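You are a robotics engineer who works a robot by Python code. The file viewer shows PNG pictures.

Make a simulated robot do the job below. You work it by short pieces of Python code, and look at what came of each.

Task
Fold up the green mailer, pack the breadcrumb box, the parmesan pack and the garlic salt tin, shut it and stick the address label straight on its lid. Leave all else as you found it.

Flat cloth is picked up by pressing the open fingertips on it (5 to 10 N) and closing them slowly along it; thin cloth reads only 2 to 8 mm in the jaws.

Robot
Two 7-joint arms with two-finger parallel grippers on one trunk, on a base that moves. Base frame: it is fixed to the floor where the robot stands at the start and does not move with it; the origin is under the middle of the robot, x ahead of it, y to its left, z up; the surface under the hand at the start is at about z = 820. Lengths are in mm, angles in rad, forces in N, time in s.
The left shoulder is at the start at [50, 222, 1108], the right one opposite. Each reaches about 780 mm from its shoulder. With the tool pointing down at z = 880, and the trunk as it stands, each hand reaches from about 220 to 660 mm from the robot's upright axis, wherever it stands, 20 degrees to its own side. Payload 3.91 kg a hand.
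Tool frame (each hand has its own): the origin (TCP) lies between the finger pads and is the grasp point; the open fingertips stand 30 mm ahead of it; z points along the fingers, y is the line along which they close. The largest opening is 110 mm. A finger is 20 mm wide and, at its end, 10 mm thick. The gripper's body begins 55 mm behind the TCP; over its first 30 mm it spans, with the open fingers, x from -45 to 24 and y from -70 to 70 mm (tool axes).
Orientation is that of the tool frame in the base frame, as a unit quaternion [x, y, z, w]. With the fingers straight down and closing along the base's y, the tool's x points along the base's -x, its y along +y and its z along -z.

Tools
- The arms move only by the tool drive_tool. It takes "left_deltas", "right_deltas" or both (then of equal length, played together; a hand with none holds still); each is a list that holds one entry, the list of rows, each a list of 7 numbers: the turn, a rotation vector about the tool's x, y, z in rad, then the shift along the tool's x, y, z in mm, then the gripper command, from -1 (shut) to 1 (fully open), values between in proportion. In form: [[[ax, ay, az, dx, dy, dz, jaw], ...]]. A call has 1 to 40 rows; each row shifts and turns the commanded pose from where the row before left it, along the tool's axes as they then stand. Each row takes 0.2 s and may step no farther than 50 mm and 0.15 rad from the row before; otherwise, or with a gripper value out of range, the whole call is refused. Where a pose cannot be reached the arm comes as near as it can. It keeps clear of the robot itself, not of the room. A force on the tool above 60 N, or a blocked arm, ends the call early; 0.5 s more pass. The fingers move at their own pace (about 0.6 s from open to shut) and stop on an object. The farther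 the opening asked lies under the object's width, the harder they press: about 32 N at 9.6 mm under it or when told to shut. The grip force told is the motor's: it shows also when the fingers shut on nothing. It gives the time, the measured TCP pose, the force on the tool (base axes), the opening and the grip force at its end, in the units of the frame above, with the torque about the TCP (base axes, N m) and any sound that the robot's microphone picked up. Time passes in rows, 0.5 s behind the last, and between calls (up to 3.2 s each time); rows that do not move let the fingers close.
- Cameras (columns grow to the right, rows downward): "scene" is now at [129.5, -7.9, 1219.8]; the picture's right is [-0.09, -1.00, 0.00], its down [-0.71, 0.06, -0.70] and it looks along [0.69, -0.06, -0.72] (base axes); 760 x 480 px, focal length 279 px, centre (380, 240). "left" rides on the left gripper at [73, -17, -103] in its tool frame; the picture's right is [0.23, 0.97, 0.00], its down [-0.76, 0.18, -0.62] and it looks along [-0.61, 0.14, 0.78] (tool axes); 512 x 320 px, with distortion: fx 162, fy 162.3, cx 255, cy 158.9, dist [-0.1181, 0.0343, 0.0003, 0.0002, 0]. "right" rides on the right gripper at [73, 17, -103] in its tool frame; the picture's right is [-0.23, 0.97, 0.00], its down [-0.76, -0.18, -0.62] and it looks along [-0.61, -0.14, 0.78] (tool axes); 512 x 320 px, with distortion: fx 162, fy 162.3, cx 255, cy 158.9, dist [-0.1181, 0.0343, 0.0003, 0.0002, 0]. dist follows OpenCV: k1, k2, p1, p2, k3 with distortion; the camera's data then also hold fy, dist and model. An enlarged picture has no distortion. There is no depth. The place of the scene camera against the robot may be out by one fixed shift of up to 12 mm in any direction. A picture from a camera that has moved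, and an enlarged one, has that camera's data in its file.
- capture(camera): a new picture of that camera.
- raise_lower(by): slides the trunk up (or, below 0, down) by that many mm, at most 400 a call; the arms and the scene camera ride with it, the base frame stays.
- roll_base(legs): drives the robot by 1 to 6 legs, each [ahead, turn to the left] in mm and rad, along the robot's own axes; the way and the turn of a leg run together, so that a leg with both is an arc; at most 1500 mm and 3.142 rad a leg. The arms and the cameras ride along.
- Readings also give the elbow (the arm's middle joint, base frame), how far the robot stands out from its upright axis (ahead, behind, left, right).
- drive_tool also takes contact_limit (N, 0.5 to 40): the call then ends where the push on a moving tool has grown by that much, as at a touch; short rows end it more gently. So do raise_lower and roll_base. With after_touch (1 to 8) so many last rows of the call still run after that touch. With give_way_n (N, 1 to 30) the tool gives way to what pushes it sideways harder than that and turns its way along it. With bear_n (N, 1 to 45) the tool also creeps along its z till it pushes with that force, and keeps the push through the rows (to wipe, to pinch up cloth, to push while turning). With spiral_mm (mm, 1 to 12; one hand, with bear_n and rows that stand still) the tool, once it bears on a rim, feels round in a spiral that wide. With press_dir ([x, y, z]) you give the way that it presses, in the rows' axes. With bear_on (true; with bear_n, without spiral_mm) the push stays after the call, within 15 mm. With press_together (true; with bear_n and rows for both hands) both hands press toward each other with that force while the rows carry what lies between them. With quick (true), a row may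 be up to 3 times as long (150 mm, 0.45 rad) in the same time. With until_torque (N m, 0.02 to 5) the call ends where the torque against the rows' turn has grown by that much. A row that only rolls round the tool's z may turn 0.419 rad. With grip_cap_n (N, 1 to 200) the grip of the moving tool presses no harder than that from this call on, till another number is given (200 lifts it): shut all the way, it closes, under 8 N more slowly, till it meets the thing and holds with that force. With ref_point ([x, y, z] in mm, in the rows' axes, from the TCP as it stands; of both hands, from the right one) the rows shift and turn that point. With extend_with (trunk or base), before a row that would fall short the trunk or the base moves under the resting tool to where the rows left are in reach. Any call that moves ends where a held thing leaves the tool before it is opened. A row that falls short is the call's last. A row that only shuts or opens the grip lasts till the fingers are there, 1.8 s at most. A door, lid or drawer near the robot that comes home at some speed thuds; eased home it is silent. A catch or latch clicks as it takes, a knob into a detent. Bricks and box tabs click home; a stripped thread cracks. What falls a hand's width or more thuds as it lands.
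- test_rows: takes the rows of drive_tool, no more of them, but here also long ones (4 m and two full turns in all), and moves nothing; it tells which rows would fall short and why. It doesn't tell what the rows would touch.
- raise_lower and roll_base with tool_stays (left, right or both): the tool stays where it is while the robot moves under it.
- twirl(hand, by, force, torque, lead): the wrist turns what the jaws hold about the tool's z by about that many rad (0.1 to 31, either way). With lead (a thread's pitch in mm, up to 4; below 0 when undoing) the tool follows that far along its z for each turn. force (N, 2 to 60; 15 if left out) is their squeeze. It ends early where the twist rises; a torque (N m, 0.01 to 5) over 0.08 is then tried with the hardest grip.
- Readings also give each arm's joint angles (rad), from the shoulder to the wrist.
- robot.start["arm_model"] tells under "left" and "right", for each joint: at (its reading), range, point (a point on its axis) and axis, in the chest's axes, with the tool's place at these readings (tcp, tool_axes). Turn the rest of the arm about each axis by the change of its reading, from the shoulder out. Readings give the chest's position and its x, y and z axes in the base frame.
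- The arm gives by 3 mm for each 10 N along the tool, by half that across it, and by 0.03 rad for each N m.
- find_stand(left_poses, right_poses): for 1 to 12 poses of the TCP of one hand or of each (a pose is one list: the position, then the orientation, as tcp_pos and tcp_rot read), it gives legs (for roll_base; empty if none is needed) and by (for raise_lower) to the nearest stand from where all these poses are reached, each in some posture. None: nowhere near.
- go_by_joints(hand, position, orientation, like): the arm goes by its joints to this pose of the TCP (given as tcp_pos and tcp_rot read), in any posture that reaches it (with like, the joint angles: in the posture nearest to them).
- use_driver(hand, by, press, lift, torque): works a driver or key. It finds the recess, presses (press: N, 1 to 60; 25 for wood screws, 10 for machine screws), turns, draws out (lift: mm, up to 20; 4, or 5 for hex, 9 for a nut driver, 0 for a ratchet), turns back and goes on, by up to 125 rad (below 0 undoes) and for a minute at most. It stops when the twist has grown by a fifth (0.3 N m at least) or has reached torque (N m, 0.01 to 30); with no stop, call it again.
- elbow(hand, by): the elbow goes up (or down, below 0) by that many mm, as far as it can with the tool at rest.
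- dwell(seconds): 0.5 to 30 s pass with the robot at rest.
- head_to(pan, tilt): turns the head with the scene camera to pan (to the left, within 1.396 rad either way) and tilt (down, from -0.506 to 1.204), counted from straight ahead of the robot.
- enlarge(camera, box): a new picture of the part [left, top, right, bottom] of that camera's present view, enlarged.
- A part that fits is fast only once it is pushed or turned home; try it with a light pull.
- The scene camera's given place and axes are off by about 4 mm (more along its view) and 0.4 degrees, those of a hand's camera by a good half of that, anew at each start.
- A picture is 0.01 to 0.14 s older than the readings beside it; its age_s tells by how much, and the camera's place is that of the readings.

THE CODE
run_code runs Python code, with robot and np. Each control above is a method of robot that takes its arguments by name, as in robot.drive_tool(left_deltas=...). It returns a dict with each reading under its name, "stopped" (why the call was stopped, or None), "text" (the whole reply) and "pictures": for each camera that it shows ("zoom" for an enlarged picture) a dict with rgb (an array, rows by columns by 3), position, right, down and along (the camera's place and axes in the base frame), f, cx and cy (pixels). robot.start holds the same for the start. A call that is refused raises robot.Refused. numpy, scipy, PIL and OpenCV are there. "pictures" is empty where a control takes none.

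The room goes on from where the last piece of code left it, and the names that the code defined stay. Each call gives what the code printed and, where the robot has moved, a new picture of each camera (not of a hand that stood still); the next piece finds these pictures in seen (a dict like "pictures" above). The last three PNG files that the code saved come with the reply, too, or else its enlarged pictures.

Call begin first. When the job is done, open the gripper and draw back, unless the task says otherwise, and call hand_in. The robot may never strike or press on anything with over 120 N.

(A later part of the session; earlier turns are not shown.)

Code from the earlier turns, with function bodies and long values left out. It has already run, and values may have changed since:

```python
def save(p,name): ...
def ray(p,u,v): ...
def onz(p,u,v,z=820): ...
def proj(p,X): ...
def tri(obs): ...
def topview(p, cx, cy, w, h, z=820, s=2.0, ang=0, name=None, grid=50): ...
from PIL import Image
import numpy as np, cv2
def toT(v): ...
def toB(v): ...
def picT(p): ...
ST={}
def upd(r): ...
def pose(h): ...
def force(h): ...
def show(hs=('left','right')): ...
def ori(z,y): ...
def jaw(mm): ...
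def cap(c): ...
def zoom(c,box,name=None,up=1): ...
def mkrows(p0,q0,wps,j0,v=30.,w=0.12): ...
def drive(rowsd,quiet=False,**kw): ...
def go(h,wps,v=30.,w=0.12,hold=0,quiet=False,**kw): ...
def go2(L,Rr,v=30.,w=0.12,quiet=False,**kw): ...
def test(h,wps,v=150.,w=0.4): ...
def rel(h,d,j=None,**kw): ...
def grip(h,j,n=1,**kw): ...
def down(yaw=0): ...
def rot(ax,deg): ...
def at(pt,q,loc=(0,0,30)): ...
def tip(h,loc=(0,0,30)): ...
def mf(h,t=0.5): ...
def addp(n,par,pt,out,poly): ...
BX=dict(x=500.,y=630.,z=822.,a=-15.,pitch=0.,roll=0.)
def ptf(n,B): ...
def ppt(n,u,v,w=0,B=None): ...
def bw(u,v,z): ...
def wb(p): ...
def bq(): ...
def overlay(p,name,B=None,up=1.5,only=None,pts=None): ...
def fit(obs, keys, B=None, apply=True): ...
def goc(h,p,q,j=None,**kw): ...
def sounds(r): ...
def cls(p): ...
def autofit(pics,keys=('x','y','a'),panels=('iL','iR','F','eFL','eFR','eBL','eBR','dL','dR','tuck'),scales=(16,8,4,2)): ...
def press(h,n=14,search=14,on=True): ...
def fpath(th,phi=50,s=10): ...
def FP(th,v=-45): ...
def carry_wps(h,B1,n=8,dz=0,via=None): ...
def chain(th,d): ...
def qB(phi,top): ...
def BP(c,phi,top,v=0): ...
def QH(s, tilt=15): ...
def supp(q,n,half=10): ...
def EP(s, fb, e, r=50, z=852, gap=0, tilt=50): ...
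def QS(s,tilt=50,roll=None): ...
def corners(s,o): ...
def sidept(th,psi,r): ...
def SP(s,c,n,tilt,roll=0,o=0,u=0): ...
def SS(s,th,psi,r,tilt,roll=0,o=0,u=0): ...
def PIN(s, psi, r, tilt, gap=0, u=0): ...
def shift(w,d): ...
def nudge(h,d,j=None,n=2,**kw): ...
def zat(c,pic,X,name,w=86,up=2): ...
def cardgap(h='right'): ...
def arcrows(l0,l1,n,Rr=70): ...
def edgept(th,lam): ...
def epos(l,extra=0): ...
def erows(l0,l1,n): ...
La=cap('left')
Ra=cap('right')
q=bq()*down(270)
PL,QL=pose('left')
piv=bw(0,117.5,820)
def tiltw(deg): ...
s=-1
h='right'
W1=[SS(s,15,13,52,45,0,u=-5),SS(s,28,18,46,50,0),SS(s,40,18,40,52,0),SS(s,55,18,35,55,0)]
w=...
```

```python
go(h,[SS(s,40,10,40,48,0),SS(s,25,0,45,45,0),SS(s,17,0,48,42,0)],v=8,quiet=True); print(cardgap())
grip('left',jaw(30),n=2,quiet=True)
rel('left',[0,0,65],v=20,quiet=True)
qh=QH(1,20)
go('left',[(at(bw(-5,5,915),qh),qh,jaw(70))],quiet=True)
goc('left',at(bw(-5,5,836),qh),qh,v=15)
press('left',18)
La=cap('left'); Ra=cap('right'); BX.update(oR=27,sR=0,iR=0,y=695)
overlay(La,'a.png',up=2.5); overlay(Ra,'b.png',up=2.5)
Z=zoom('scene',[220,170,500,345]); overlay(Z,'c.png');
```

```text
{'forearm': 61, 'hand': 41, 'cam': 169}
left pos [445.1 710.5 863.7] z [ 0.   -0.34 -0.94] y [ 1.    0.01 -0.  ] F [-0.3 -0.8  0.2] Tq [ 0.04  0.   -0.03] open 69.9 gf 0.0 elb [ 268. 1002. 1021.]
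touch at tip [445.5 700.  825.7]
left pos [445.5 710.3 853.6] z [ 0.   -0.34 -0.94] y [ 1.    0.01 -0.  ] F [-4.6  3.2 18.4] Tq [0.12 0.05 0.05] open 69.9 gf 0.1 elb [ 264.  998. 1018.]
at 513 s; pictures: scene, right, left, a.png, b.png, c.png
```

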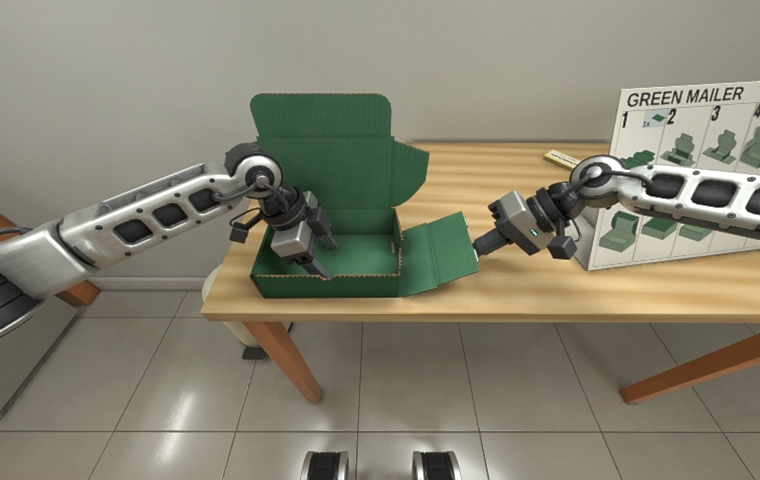

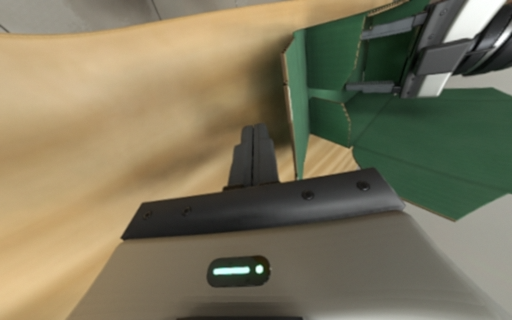

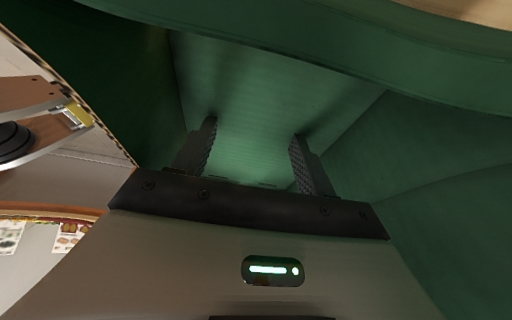

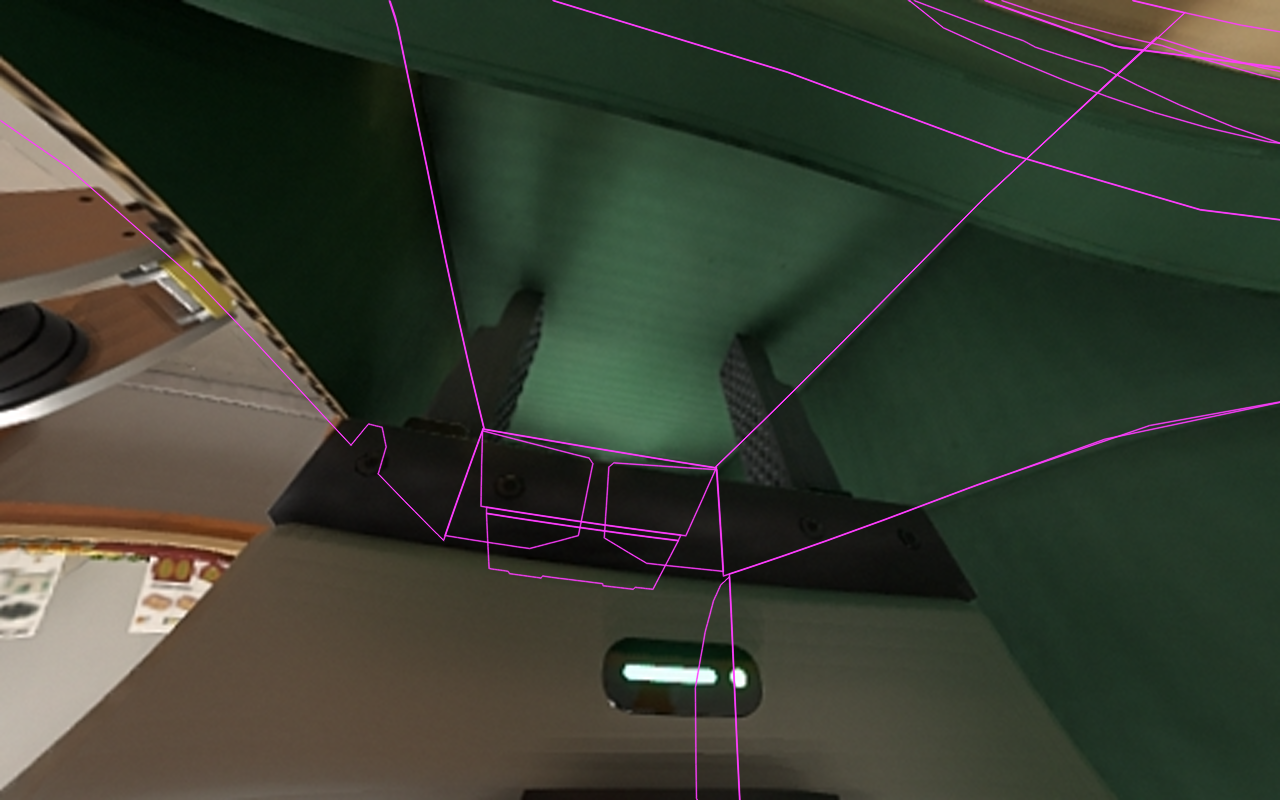

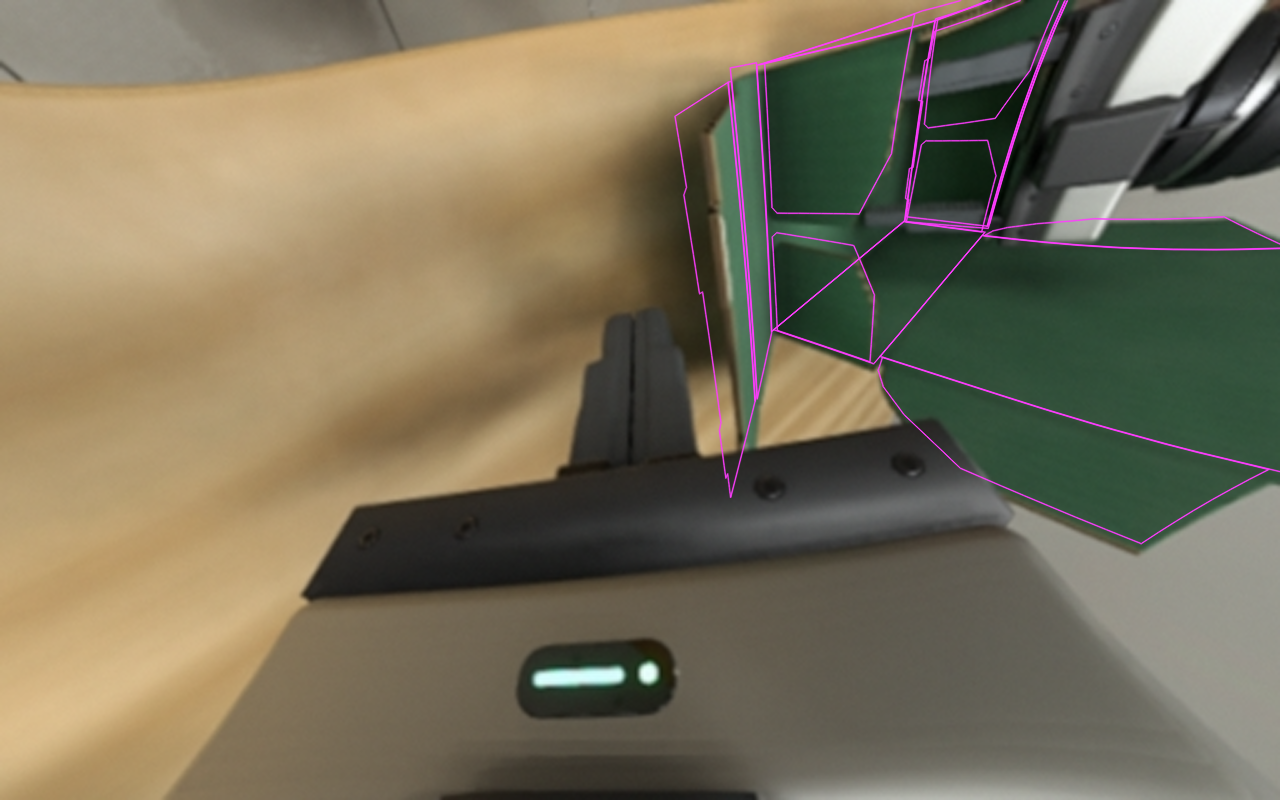

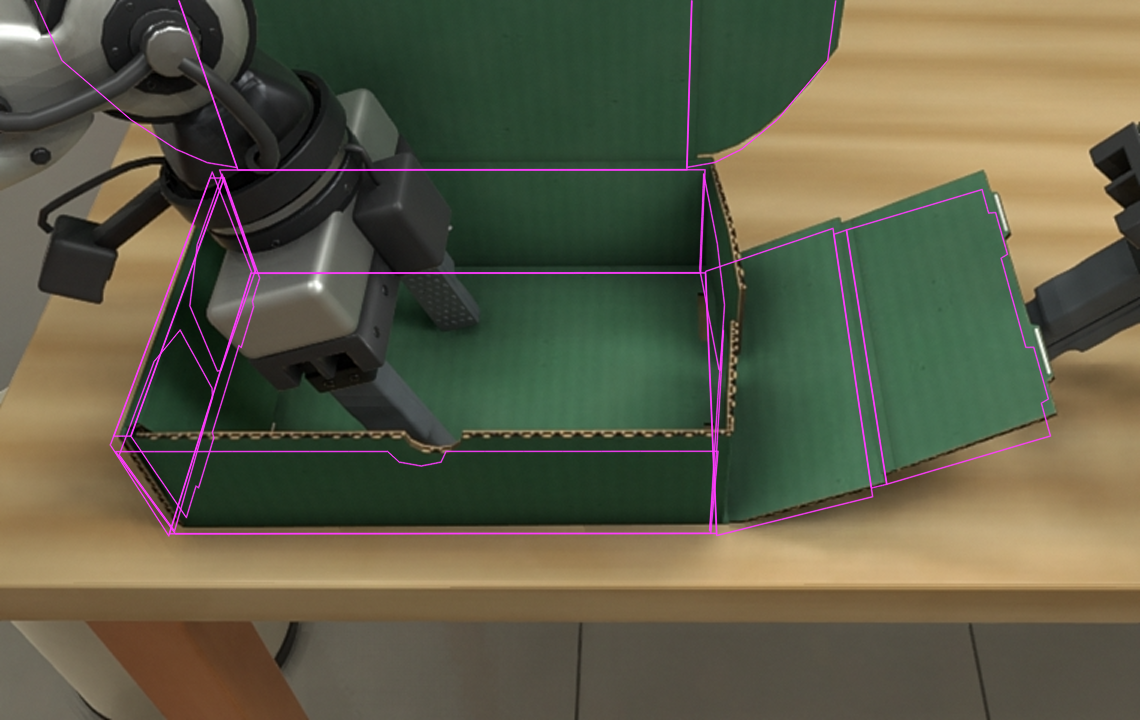

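```python
zoom('scene',[240,235,320,305],'a.png',1.5)
zoom('scene',[360,225,440,305],'b.png',1.5)
zoom('left',[190,140,310,200],'c.png',2);
```

```text
at 513 s; pictures: a.png, b.png, c.png
```

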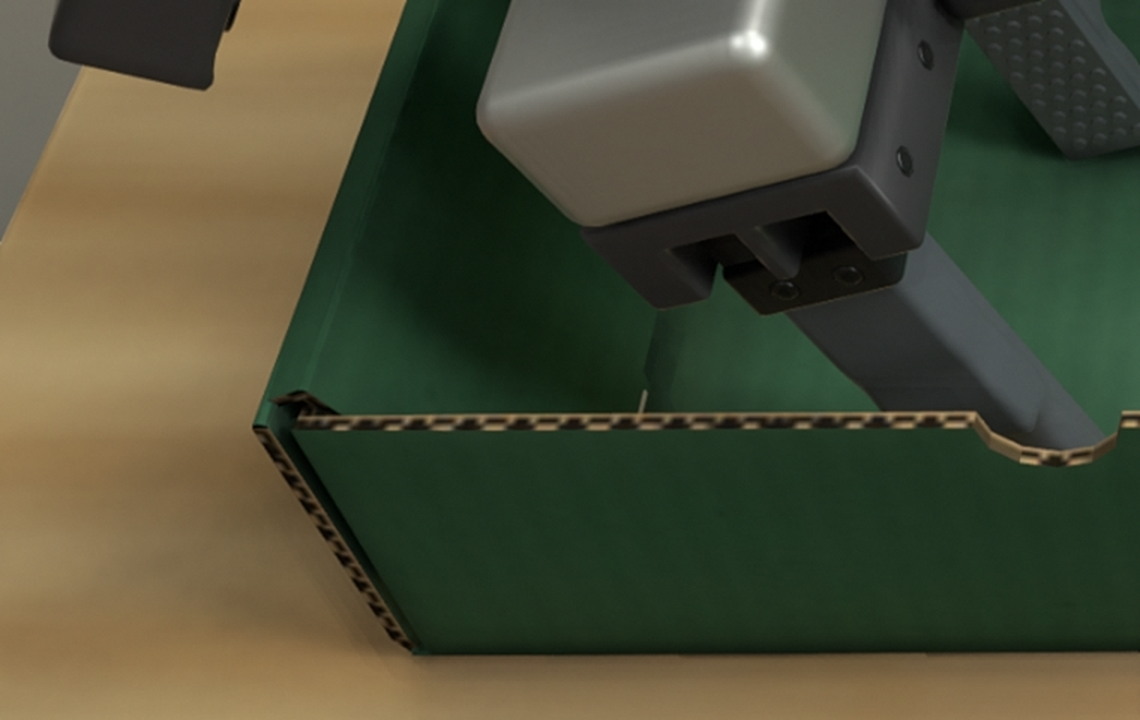

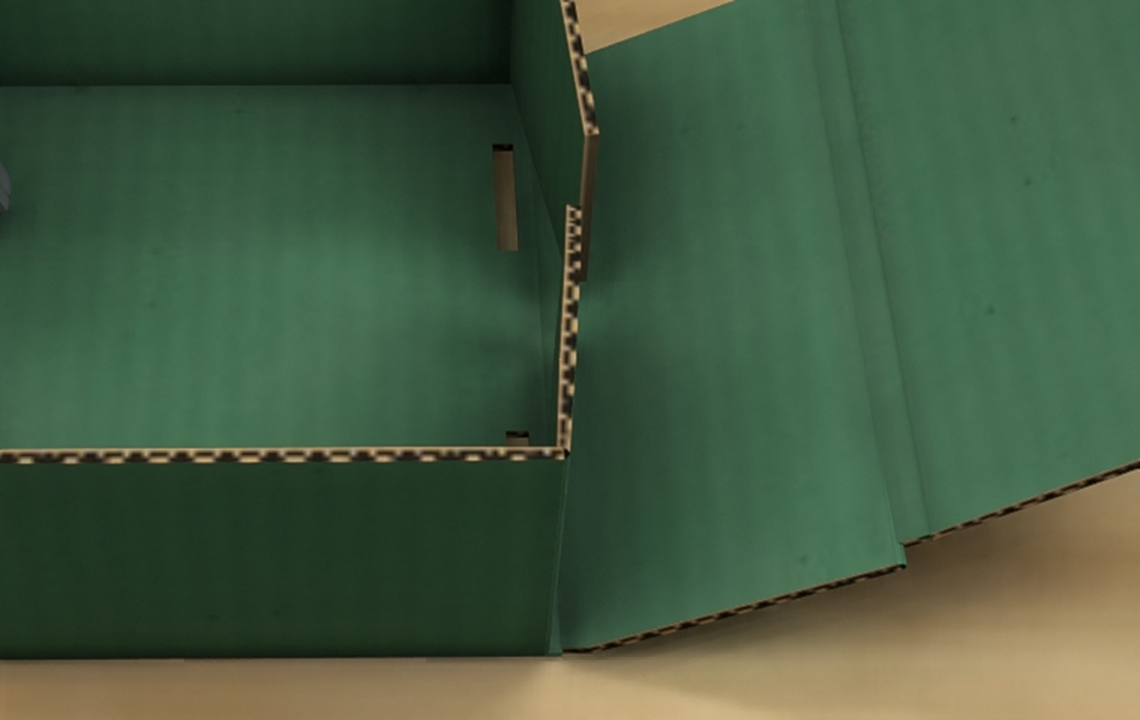

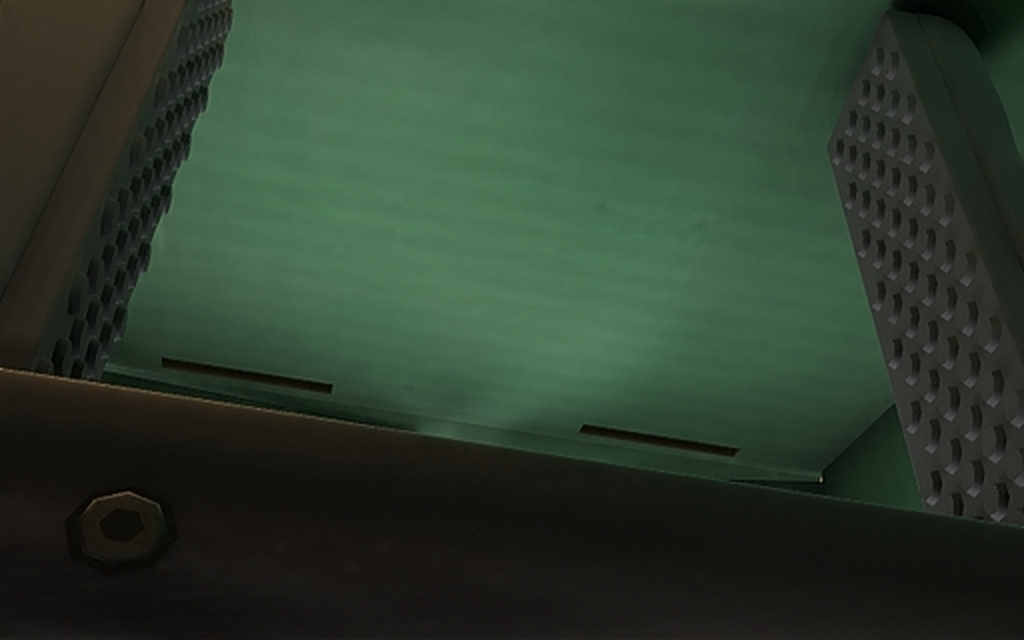

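```python
BX.update(x=451.5,y=694,a=0.2,F=91,sL=75,iL=75)
h='right'; s=-1
W1=[SS(s,25,8,48,45),SS(s,40,15,40,52),SS(s,55,18,35,55),SS(s,66,17,32,55),SS(s,78,18,32,50),SS(s,90,20,35,45)]
W2=[SS(s,90,35,40,35),SS(s,90,50,42,25),SS(s,90,65,42,18)]
W3=[SS(s,90,68,44,18,0,o) for o in(12,24,36,48,58,68)]
W4=[PIN(s,80,48,20,8),PIN(s,95,48,20,3),PIN(s,110,50,20,0),PIN(s,130,50,10),PIN(s,150,50,0),PIN(s,170,50,0),PIN(s,180,50,0)]
r=test(h,W1+W2+W3+W4,v=60,w=0.35)
if 'every row' in r['text']:
    r=go(h,W1,v=7,w=0.08,quiet=True); print(force(h).round(1))
    r=go(h,W2,v=6,w=0.08,quiet=True); print(force(h).round(1))
    r=go(h,[w+(2,) for w in W3],quiet=True,grip_cap_n=200); print(force(h).round(1),ST[h+'_opening'])
    r=go(h,[W4[0]+(4,)],quiet=True); print(mf(h,0.6).round(1),wb(tip(h)).round(1),ST[h+'_opening'])
BX.update(oR=90,sR=40,iR=40,eFR=90,eBR=90)
Z=zoom('scene',[300,190,480,320]); overlay(Z,'b.png'); overlay(cap('right'),'c.png',up=2.5);
```

```text
right 22 rows: every row is in reach
[ 0.2 -1.8  0.1]
[ 0.3 -2.6 -0.1]
[0.5 0.3 2.8] 67.8
[-0.4 -0.3  0.8] [  0.  -95.3 892.7] 64.9
at 525 s; pictures: scene, right, b.png, c.png
```

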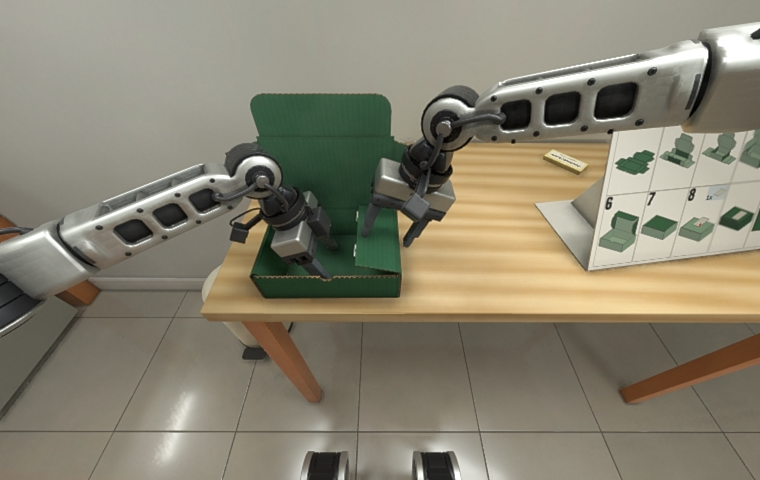

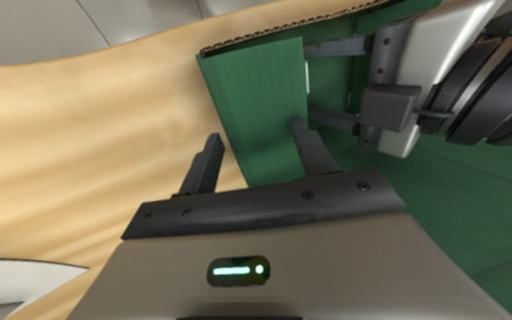

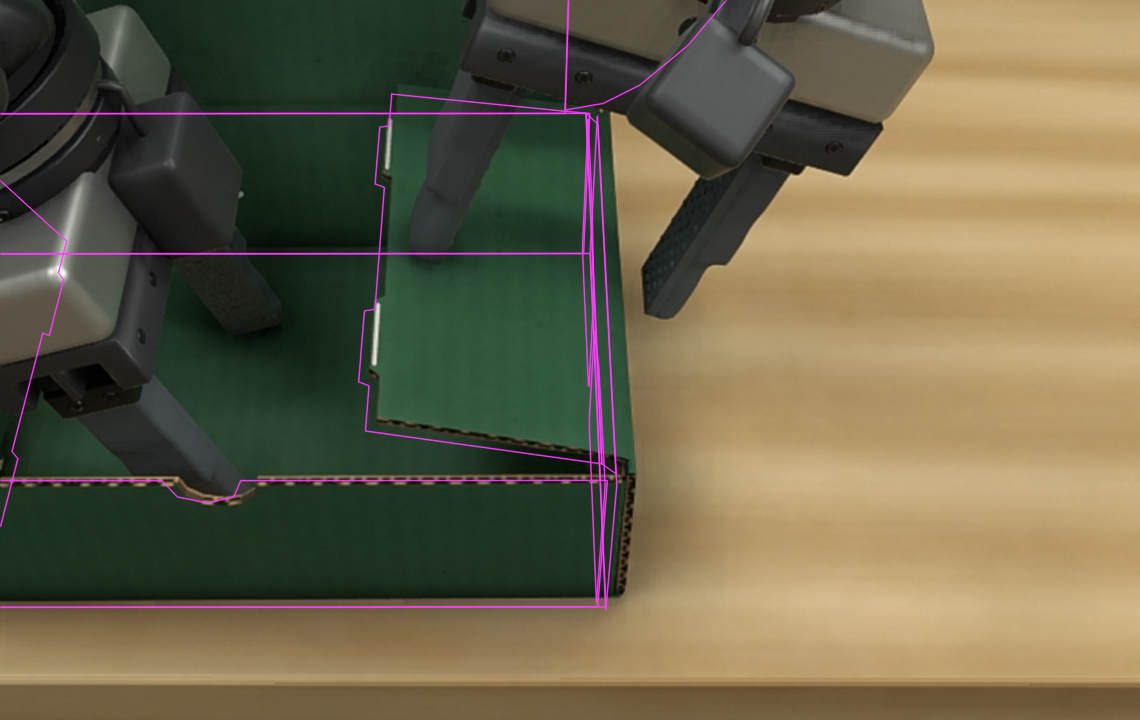

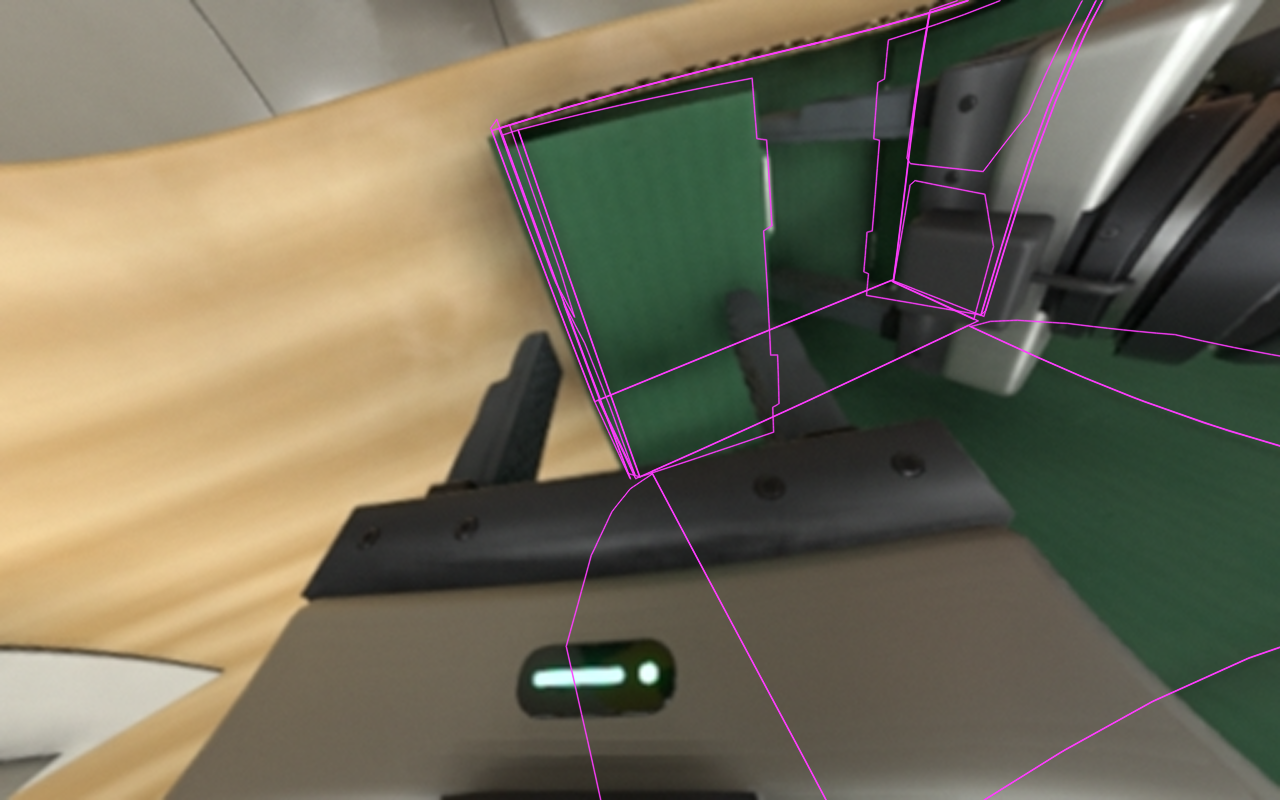

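```python
BX.update(x=453,y=693,a=0.3,F=89.5)
for ws in([PIN(s,95,48,20,3),PIN(s,110,50,20,0.5)],[PIN(s,122,50,15,0.5),PIN(s,132,50,10,0.5)],[PIN(s,141,50,5,0.5),PIN(s,150,50,0,0.5)],[PIN(s,160,52,0,0.5)]):
    r=go(h,[w+(4,) for w in ws],quiet=True); print(force(h).round(1),wb(tip(h)).round(1),ST[h+'_opening'],ST[h+'_finger_force'],force('left').round(1))
    if r['stopped']: show(); break
zoom('scene',[375,250,425,300],'a.png',1.2); zoom('left',[200,145,290,200],'c.png',2);
```

```text
[ 1.  -3.3  3.6] [-3.000e-01 -9.110e+01  8.698e+02] 58.5 0.8 [-3.2  2.9 18.5]
[-0.8 -2.7  3. ] [  1.3 -95.2 856.4] 47.6 1.6 [-3.7  3.4 18.7]
[ 0.4 -2.1  4.5] [-1.000e-01 -9.950e+01  8.484e+02] 35.3 2.4 [-4.   2.3 19.2]
[ 0.2 -1.5  3.9] [ 7.000e-01 -1.034e+02  8.447e+02] 28.2 3.9 [-2.6  2.6 18.2]
at 533 s; pictures: scene, right, a.png, c.png
```

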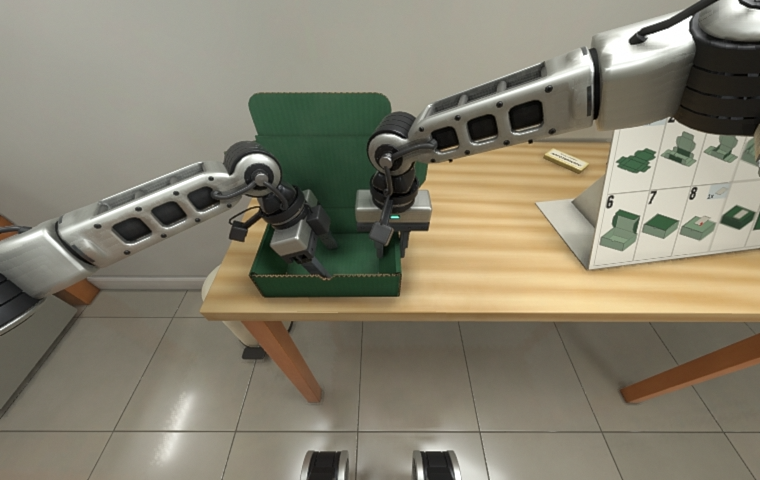

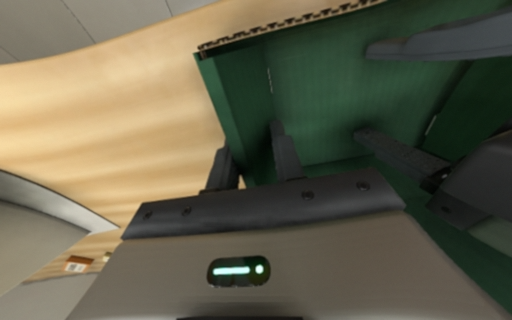

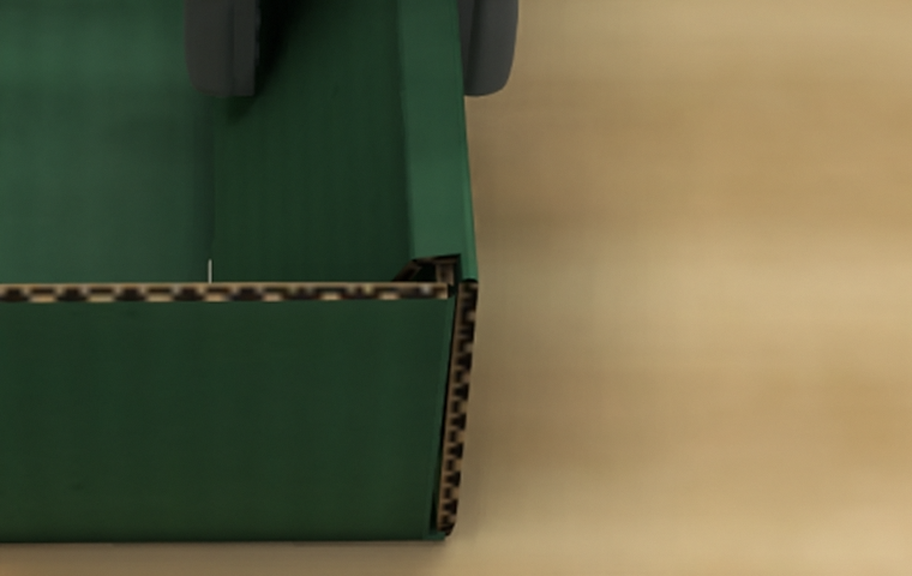

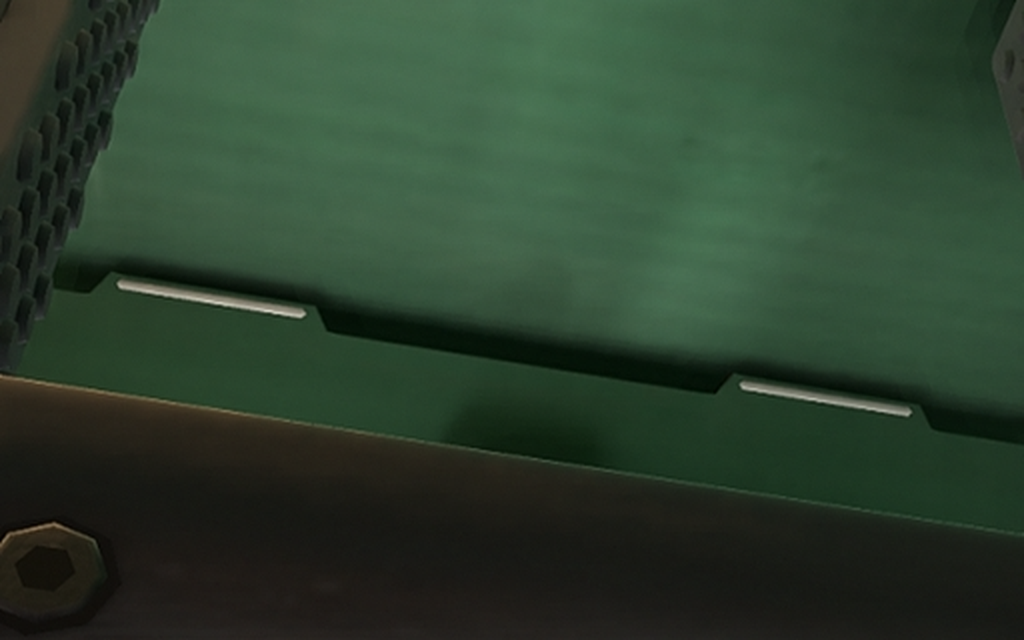

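```python
p,qq=pose(h)
def rowsb(steps):
    return [[0,0,0,*map(float,qq.inv().apply(bq().apply(d))),jaw(o)] for d,o in steps]
r=drive({h:rowsb([([0,-2.4,0],22),([0,-2.4,0.3],16),([0,-2.3,0.3],10),([0,-2.2,0.3],3),([0,0,0],3),([0,0,0],3)])})
print(r['text'])
zoom('scene',[375,250,425,300],'a.png',1.2); zoom('left',[200,145,290,200],'c.png',2);
```

```text
right pos [453.9 583.2 875.3] z [ 0.01  0.03 -1.  ] y [-0.01  1.    0.03] F [2.1 4.6 3.4] Tq [0.6  0.   0.04] open 18.0 gf 23.7 elb [ 350.  339. 1191.]
t: 533.8
left_tcp_pos: [611.8, 573.7, 853.5]
left_tcp_rot: [0.778, 0.603, -0.137, 0.106]
left_wrist_force: [-3.7, 3.6, 19.7]
left_mean force: [-3.47, 3.1, 18.58]
left_still pressing with: 18
left_wrist_torque: [0.04, 0.04, 0.0]
left_opening: 69.9
left_finger_force: 0.0
left_joint angles: [0.988, 0.677, -1.162, 1.749, -1.803, 1.377, 2.522]
left_elbow: [514.4, 898.2, 1014.4]
right_tcp_pos: [587.2, 448.7, 875.3]
right_tcp_rot: [0.123, 0.992, 0.013, 0.005]
right_wrist_force: [3.2, 3.9, 3.4]
right_mean force: [4.17, 3.33, 3.37]
right_wrist_torque: [0.58, -0.15, 0.04]
right_opening: 18.0
right_finger_force: 23.7
right_joint angles: [1.773, 0.209, -2.094, 1.555, -1.335, 1.077, -1.911]
right_elbow: [424.7, 238.6, 1191.1]
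right joints allow a turn about the tool's z of: [5.061, -1.047]
trunk travel left (down, up): [-386.0, 96.0]
robot x, y, heading: [165.0, 581.6, -0.257]
stands out: [493.0, 293.0, 465.0, 334.0]
chest position: [162.8, 584.0, 1141.6]
chest axes: [[0.968, -0.2511, 0.0017], [0.2511, 0.968, -0.0002], [-0.0016, 0.0006, 1.0]]
head pan, tilt: [0.0, 0.852]
at 534 s; pictures: scene, right, a.png, c.png
```

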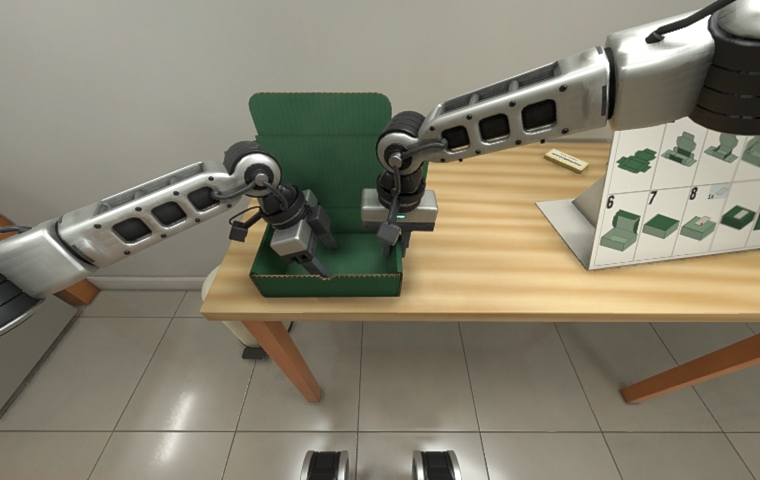

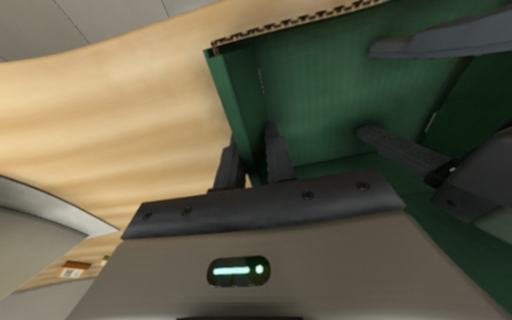

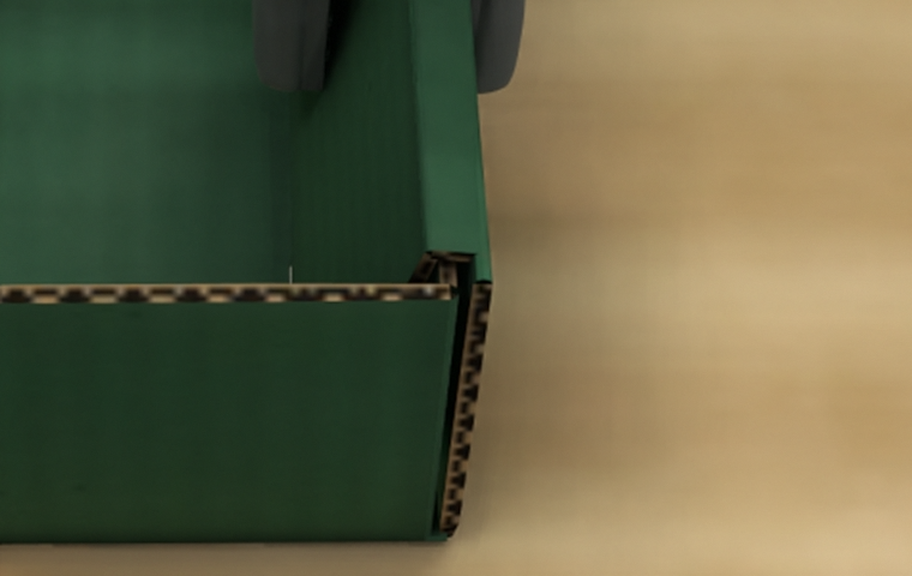

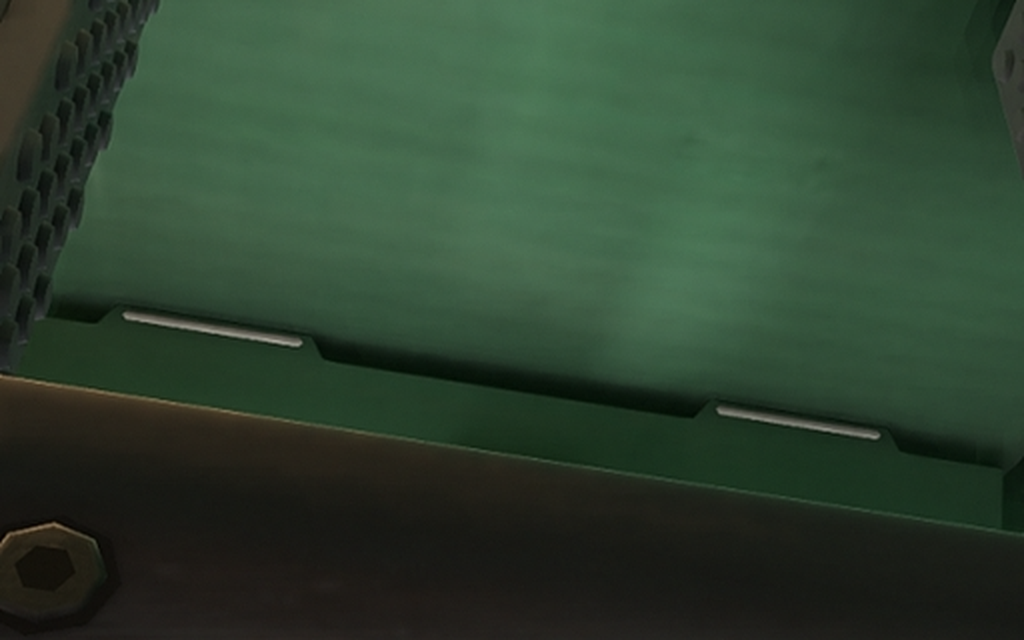

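```python
for i in range(6):
    nudge(h,[0,0.3,1.6],j=jaw(2)); print(force(h).round(1),wb(tip(h)).round(1),ST[h+'_opening'],ST[h+'_finger_force'],ST[h+'_wrist_torque'],force('left').round(1))
    if force(h)[2]<-6 or ST[h+'_opening']<11: break
zoom('scene',[375,250,425,300],'a.png',1.2); zoom('left',[200,145,290,200],'c.png',2);
```

```text
[2.5 3.6 2.6] [ 5.000e-01 -1.090e+02  8.453e+02] 18.2 22.3 [0.58, -0.14, -0.02] [-3.1  2.3 19.2]
[ 2.1 -2.2  1. ] [ 8.000e-01 -1.131e+02  8.476e+02] 8.6 32.0 [-0.18, -0.3, 0.01] [-3.2  2.2 17.2]
at 536 s; pictures: scene, right, a.png, c.png
```

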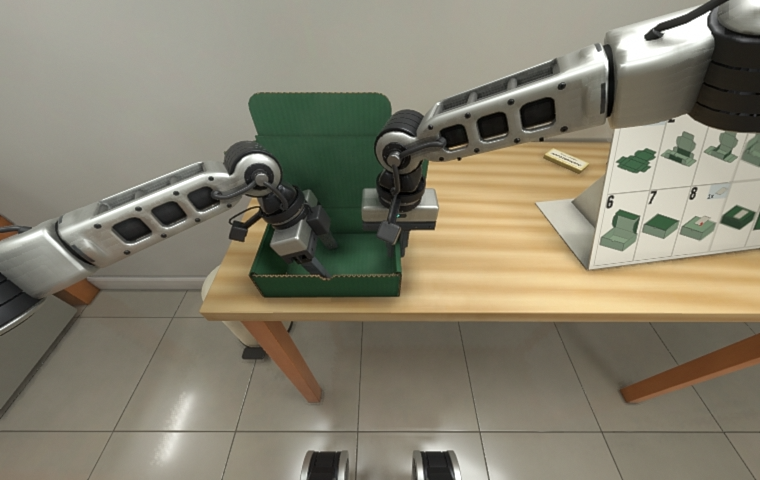

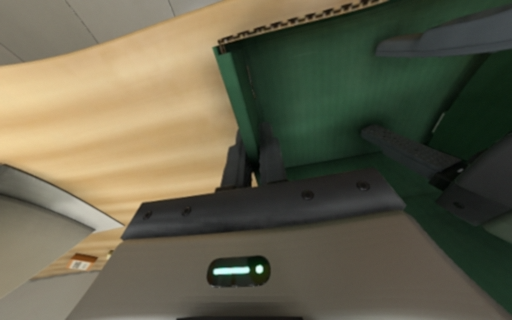

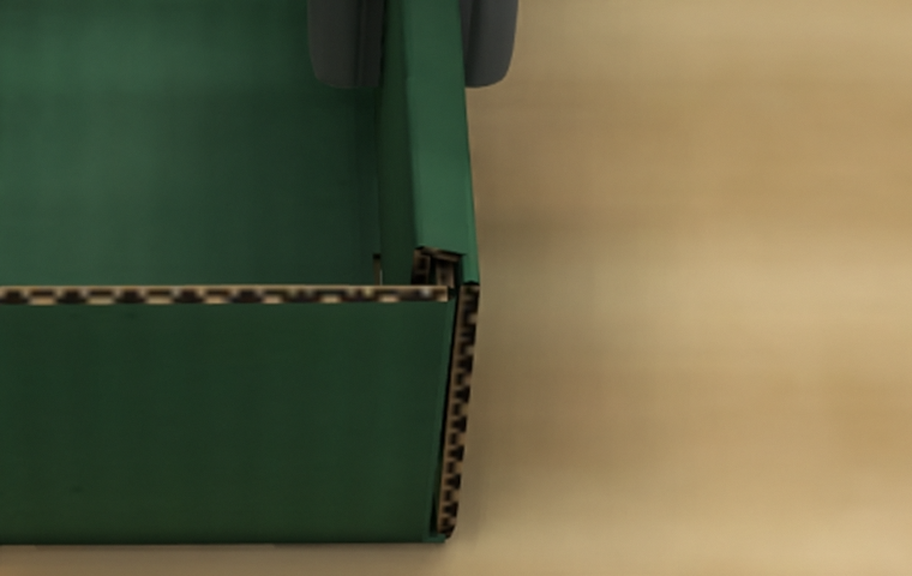

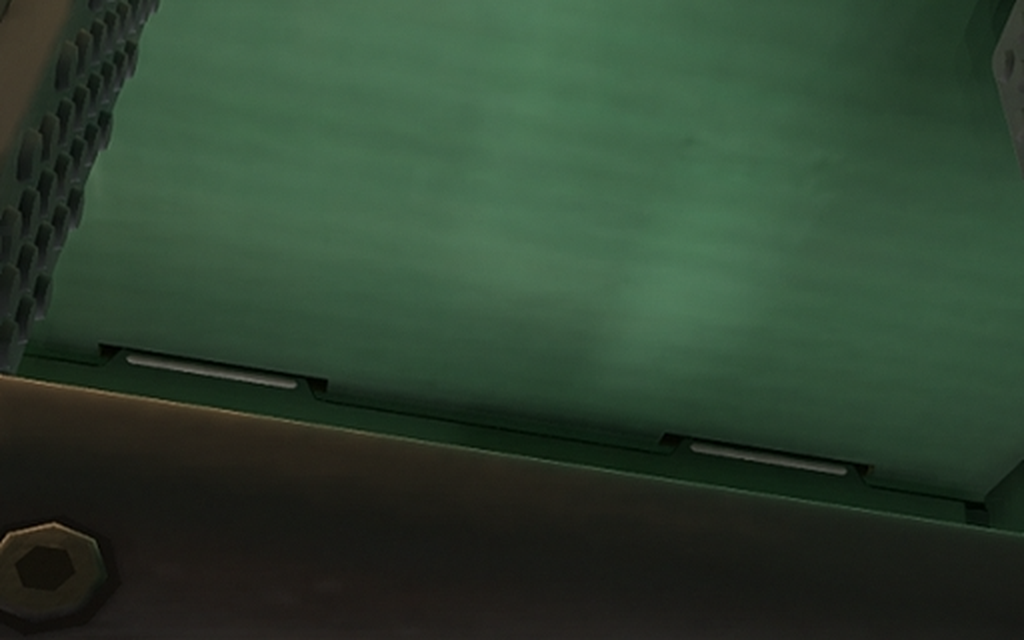

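```python
r=nudge(h,[0,0,0],j=-1.0,grip_cap_n=20); print(ST[h+'_opening'],ST[h+'_finger_force'])
ims=[]
for i in range(7):
    nudge(h,[0,0,-2.5]); print(force(h).round(1),wb(tip(h)).round(1),ST[h+'_opening'],ST[h+'_finger_force'])
    ims.append(zoom('left',[200,145,290,200])['rgb'][160:250])
    if force(h)[2]>34 or tip(h)[2]<838: break
Image.fromarray(np.vstack(ims)).resize((1024,180*len(ims)),Image.LANCZOS).save('c.png')
zoom('scene',[375,250,425,300],'a.png',1.2);
```

```text
8.7 19.6
[-0.8 -4.8  6.4] [ 8.000e-01 -1.131e+02  8.476e+02] 8.7 19.6
[ 1.  -5.  13.7] [ 7.000e-01 -1.131e+02  8.475e+02] 8.9 20.3
[ 0.7 -5.1 15.4] [ 8.000e-01 -1.129e+02  8.471e+02] 9.0 20.7
  >> heard: click, click
[-2.2 -6.5 18.9] [ 5.000e-01 -1.133e+02  8.460e+02] 8.8 20.9
[-3.7 -7.2 23.6] [-1.000e-01 -1.138e+02  8.458e+02] 8.8 20.6
[-1.8 -5.  23.7] [-1.000e-01 -1.130e+02  8.435e+02] 8.9 21.6
[-0.4 -6.1 21.8] [   1.1 -112.9  840.4] 9.4 19.0
at 543 s; pictures: scene, right, c.png, a.png
```

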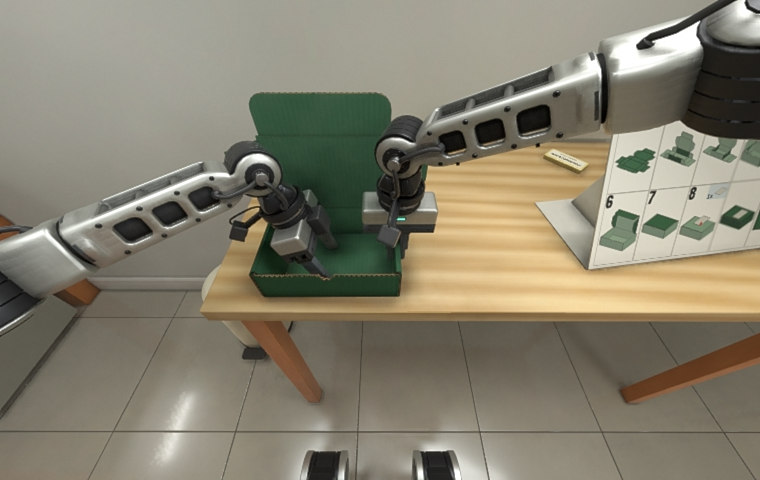

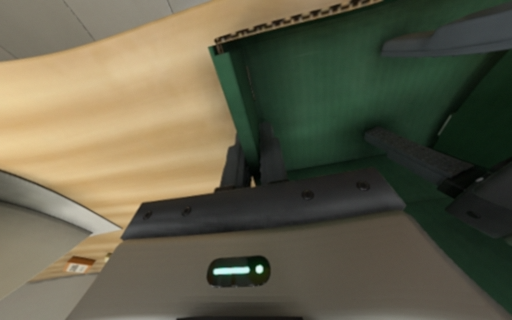

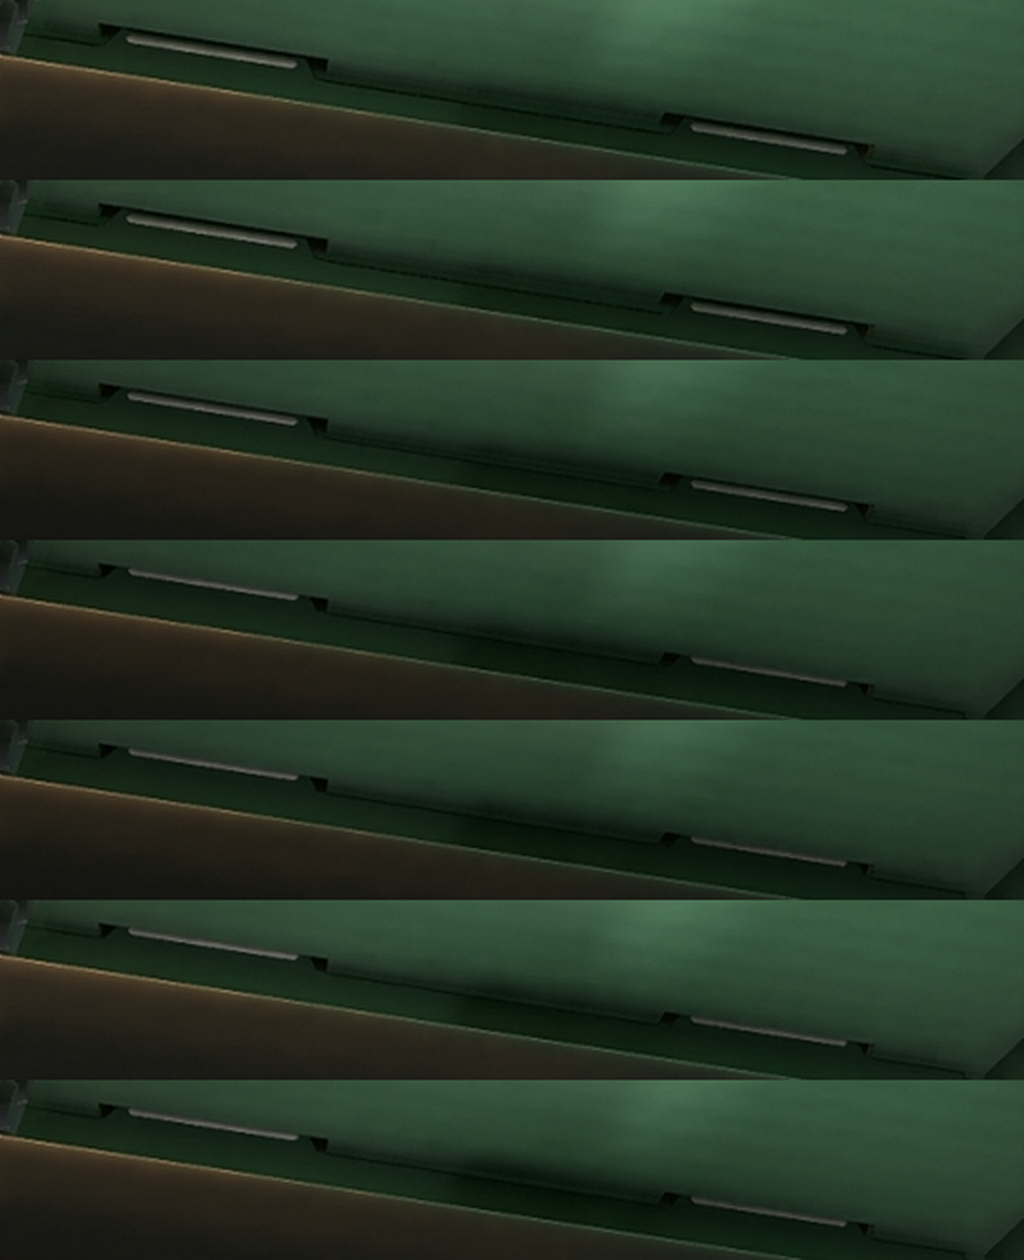

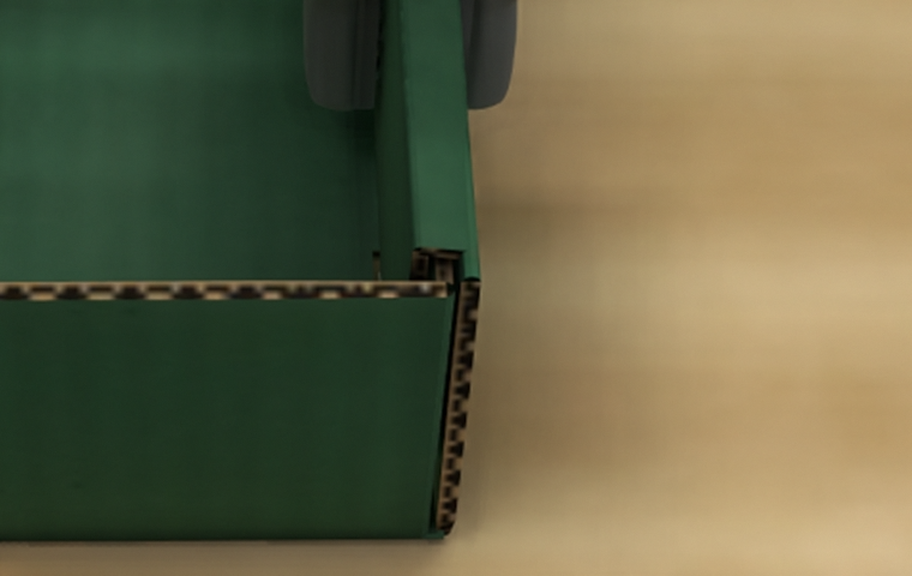

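```python
ims=[zoom('left',[200,145,290,200])['rgb'][160:250]]
upd(robot.dwell(seconds=3))
for o in(6,14):
    nudge(h,[0,-0.5,0],j=jaw(o)); print(force(h).round(1),wb(tip(h)).round(1),ST[h+'_opening'],ST[h+'_finger_force'])
    ims.append(zoom('left',[200,145,290,200])['rgb'][160:250])
nudge(h,[0,0,8],j=jaw(24)); print(force(h).round(1),wb(tip(h)).round(1))
rel(h,[0,0,75],v=20)
ims.append(zoom('left',[200,145,290,200])['rgb'][160:250])
Image.fromarray(np.vstack(ims)).resize((1024,180*len(ims)),Image.LANCZOS).save('c.png')
zoom('scene',[365,225,435,300],'a.png',1.2);
```

```text
[-0.2 -5.3 11.9] [   1.3 -112.7  836.9] 9.3 10.7
[ 0.4  0.7 -0.2] [  -1.  -111.5  828.8] 13.5 0.0
[-0.3 -0.6 -0.6] [  -1.3 -112.2  836.9]
right pos [453.7 580.2 941.2] z [-0.  0. -1.] y [-0.01  1.    0.  ] F [-0.1 -0.3 -0.4] Tq [0.   0.   0.01] open 23.9 gf 0.0 elb [ 342.  328. 1221.]
at 552 s; pictures: scene, right, c.png, a.png
```

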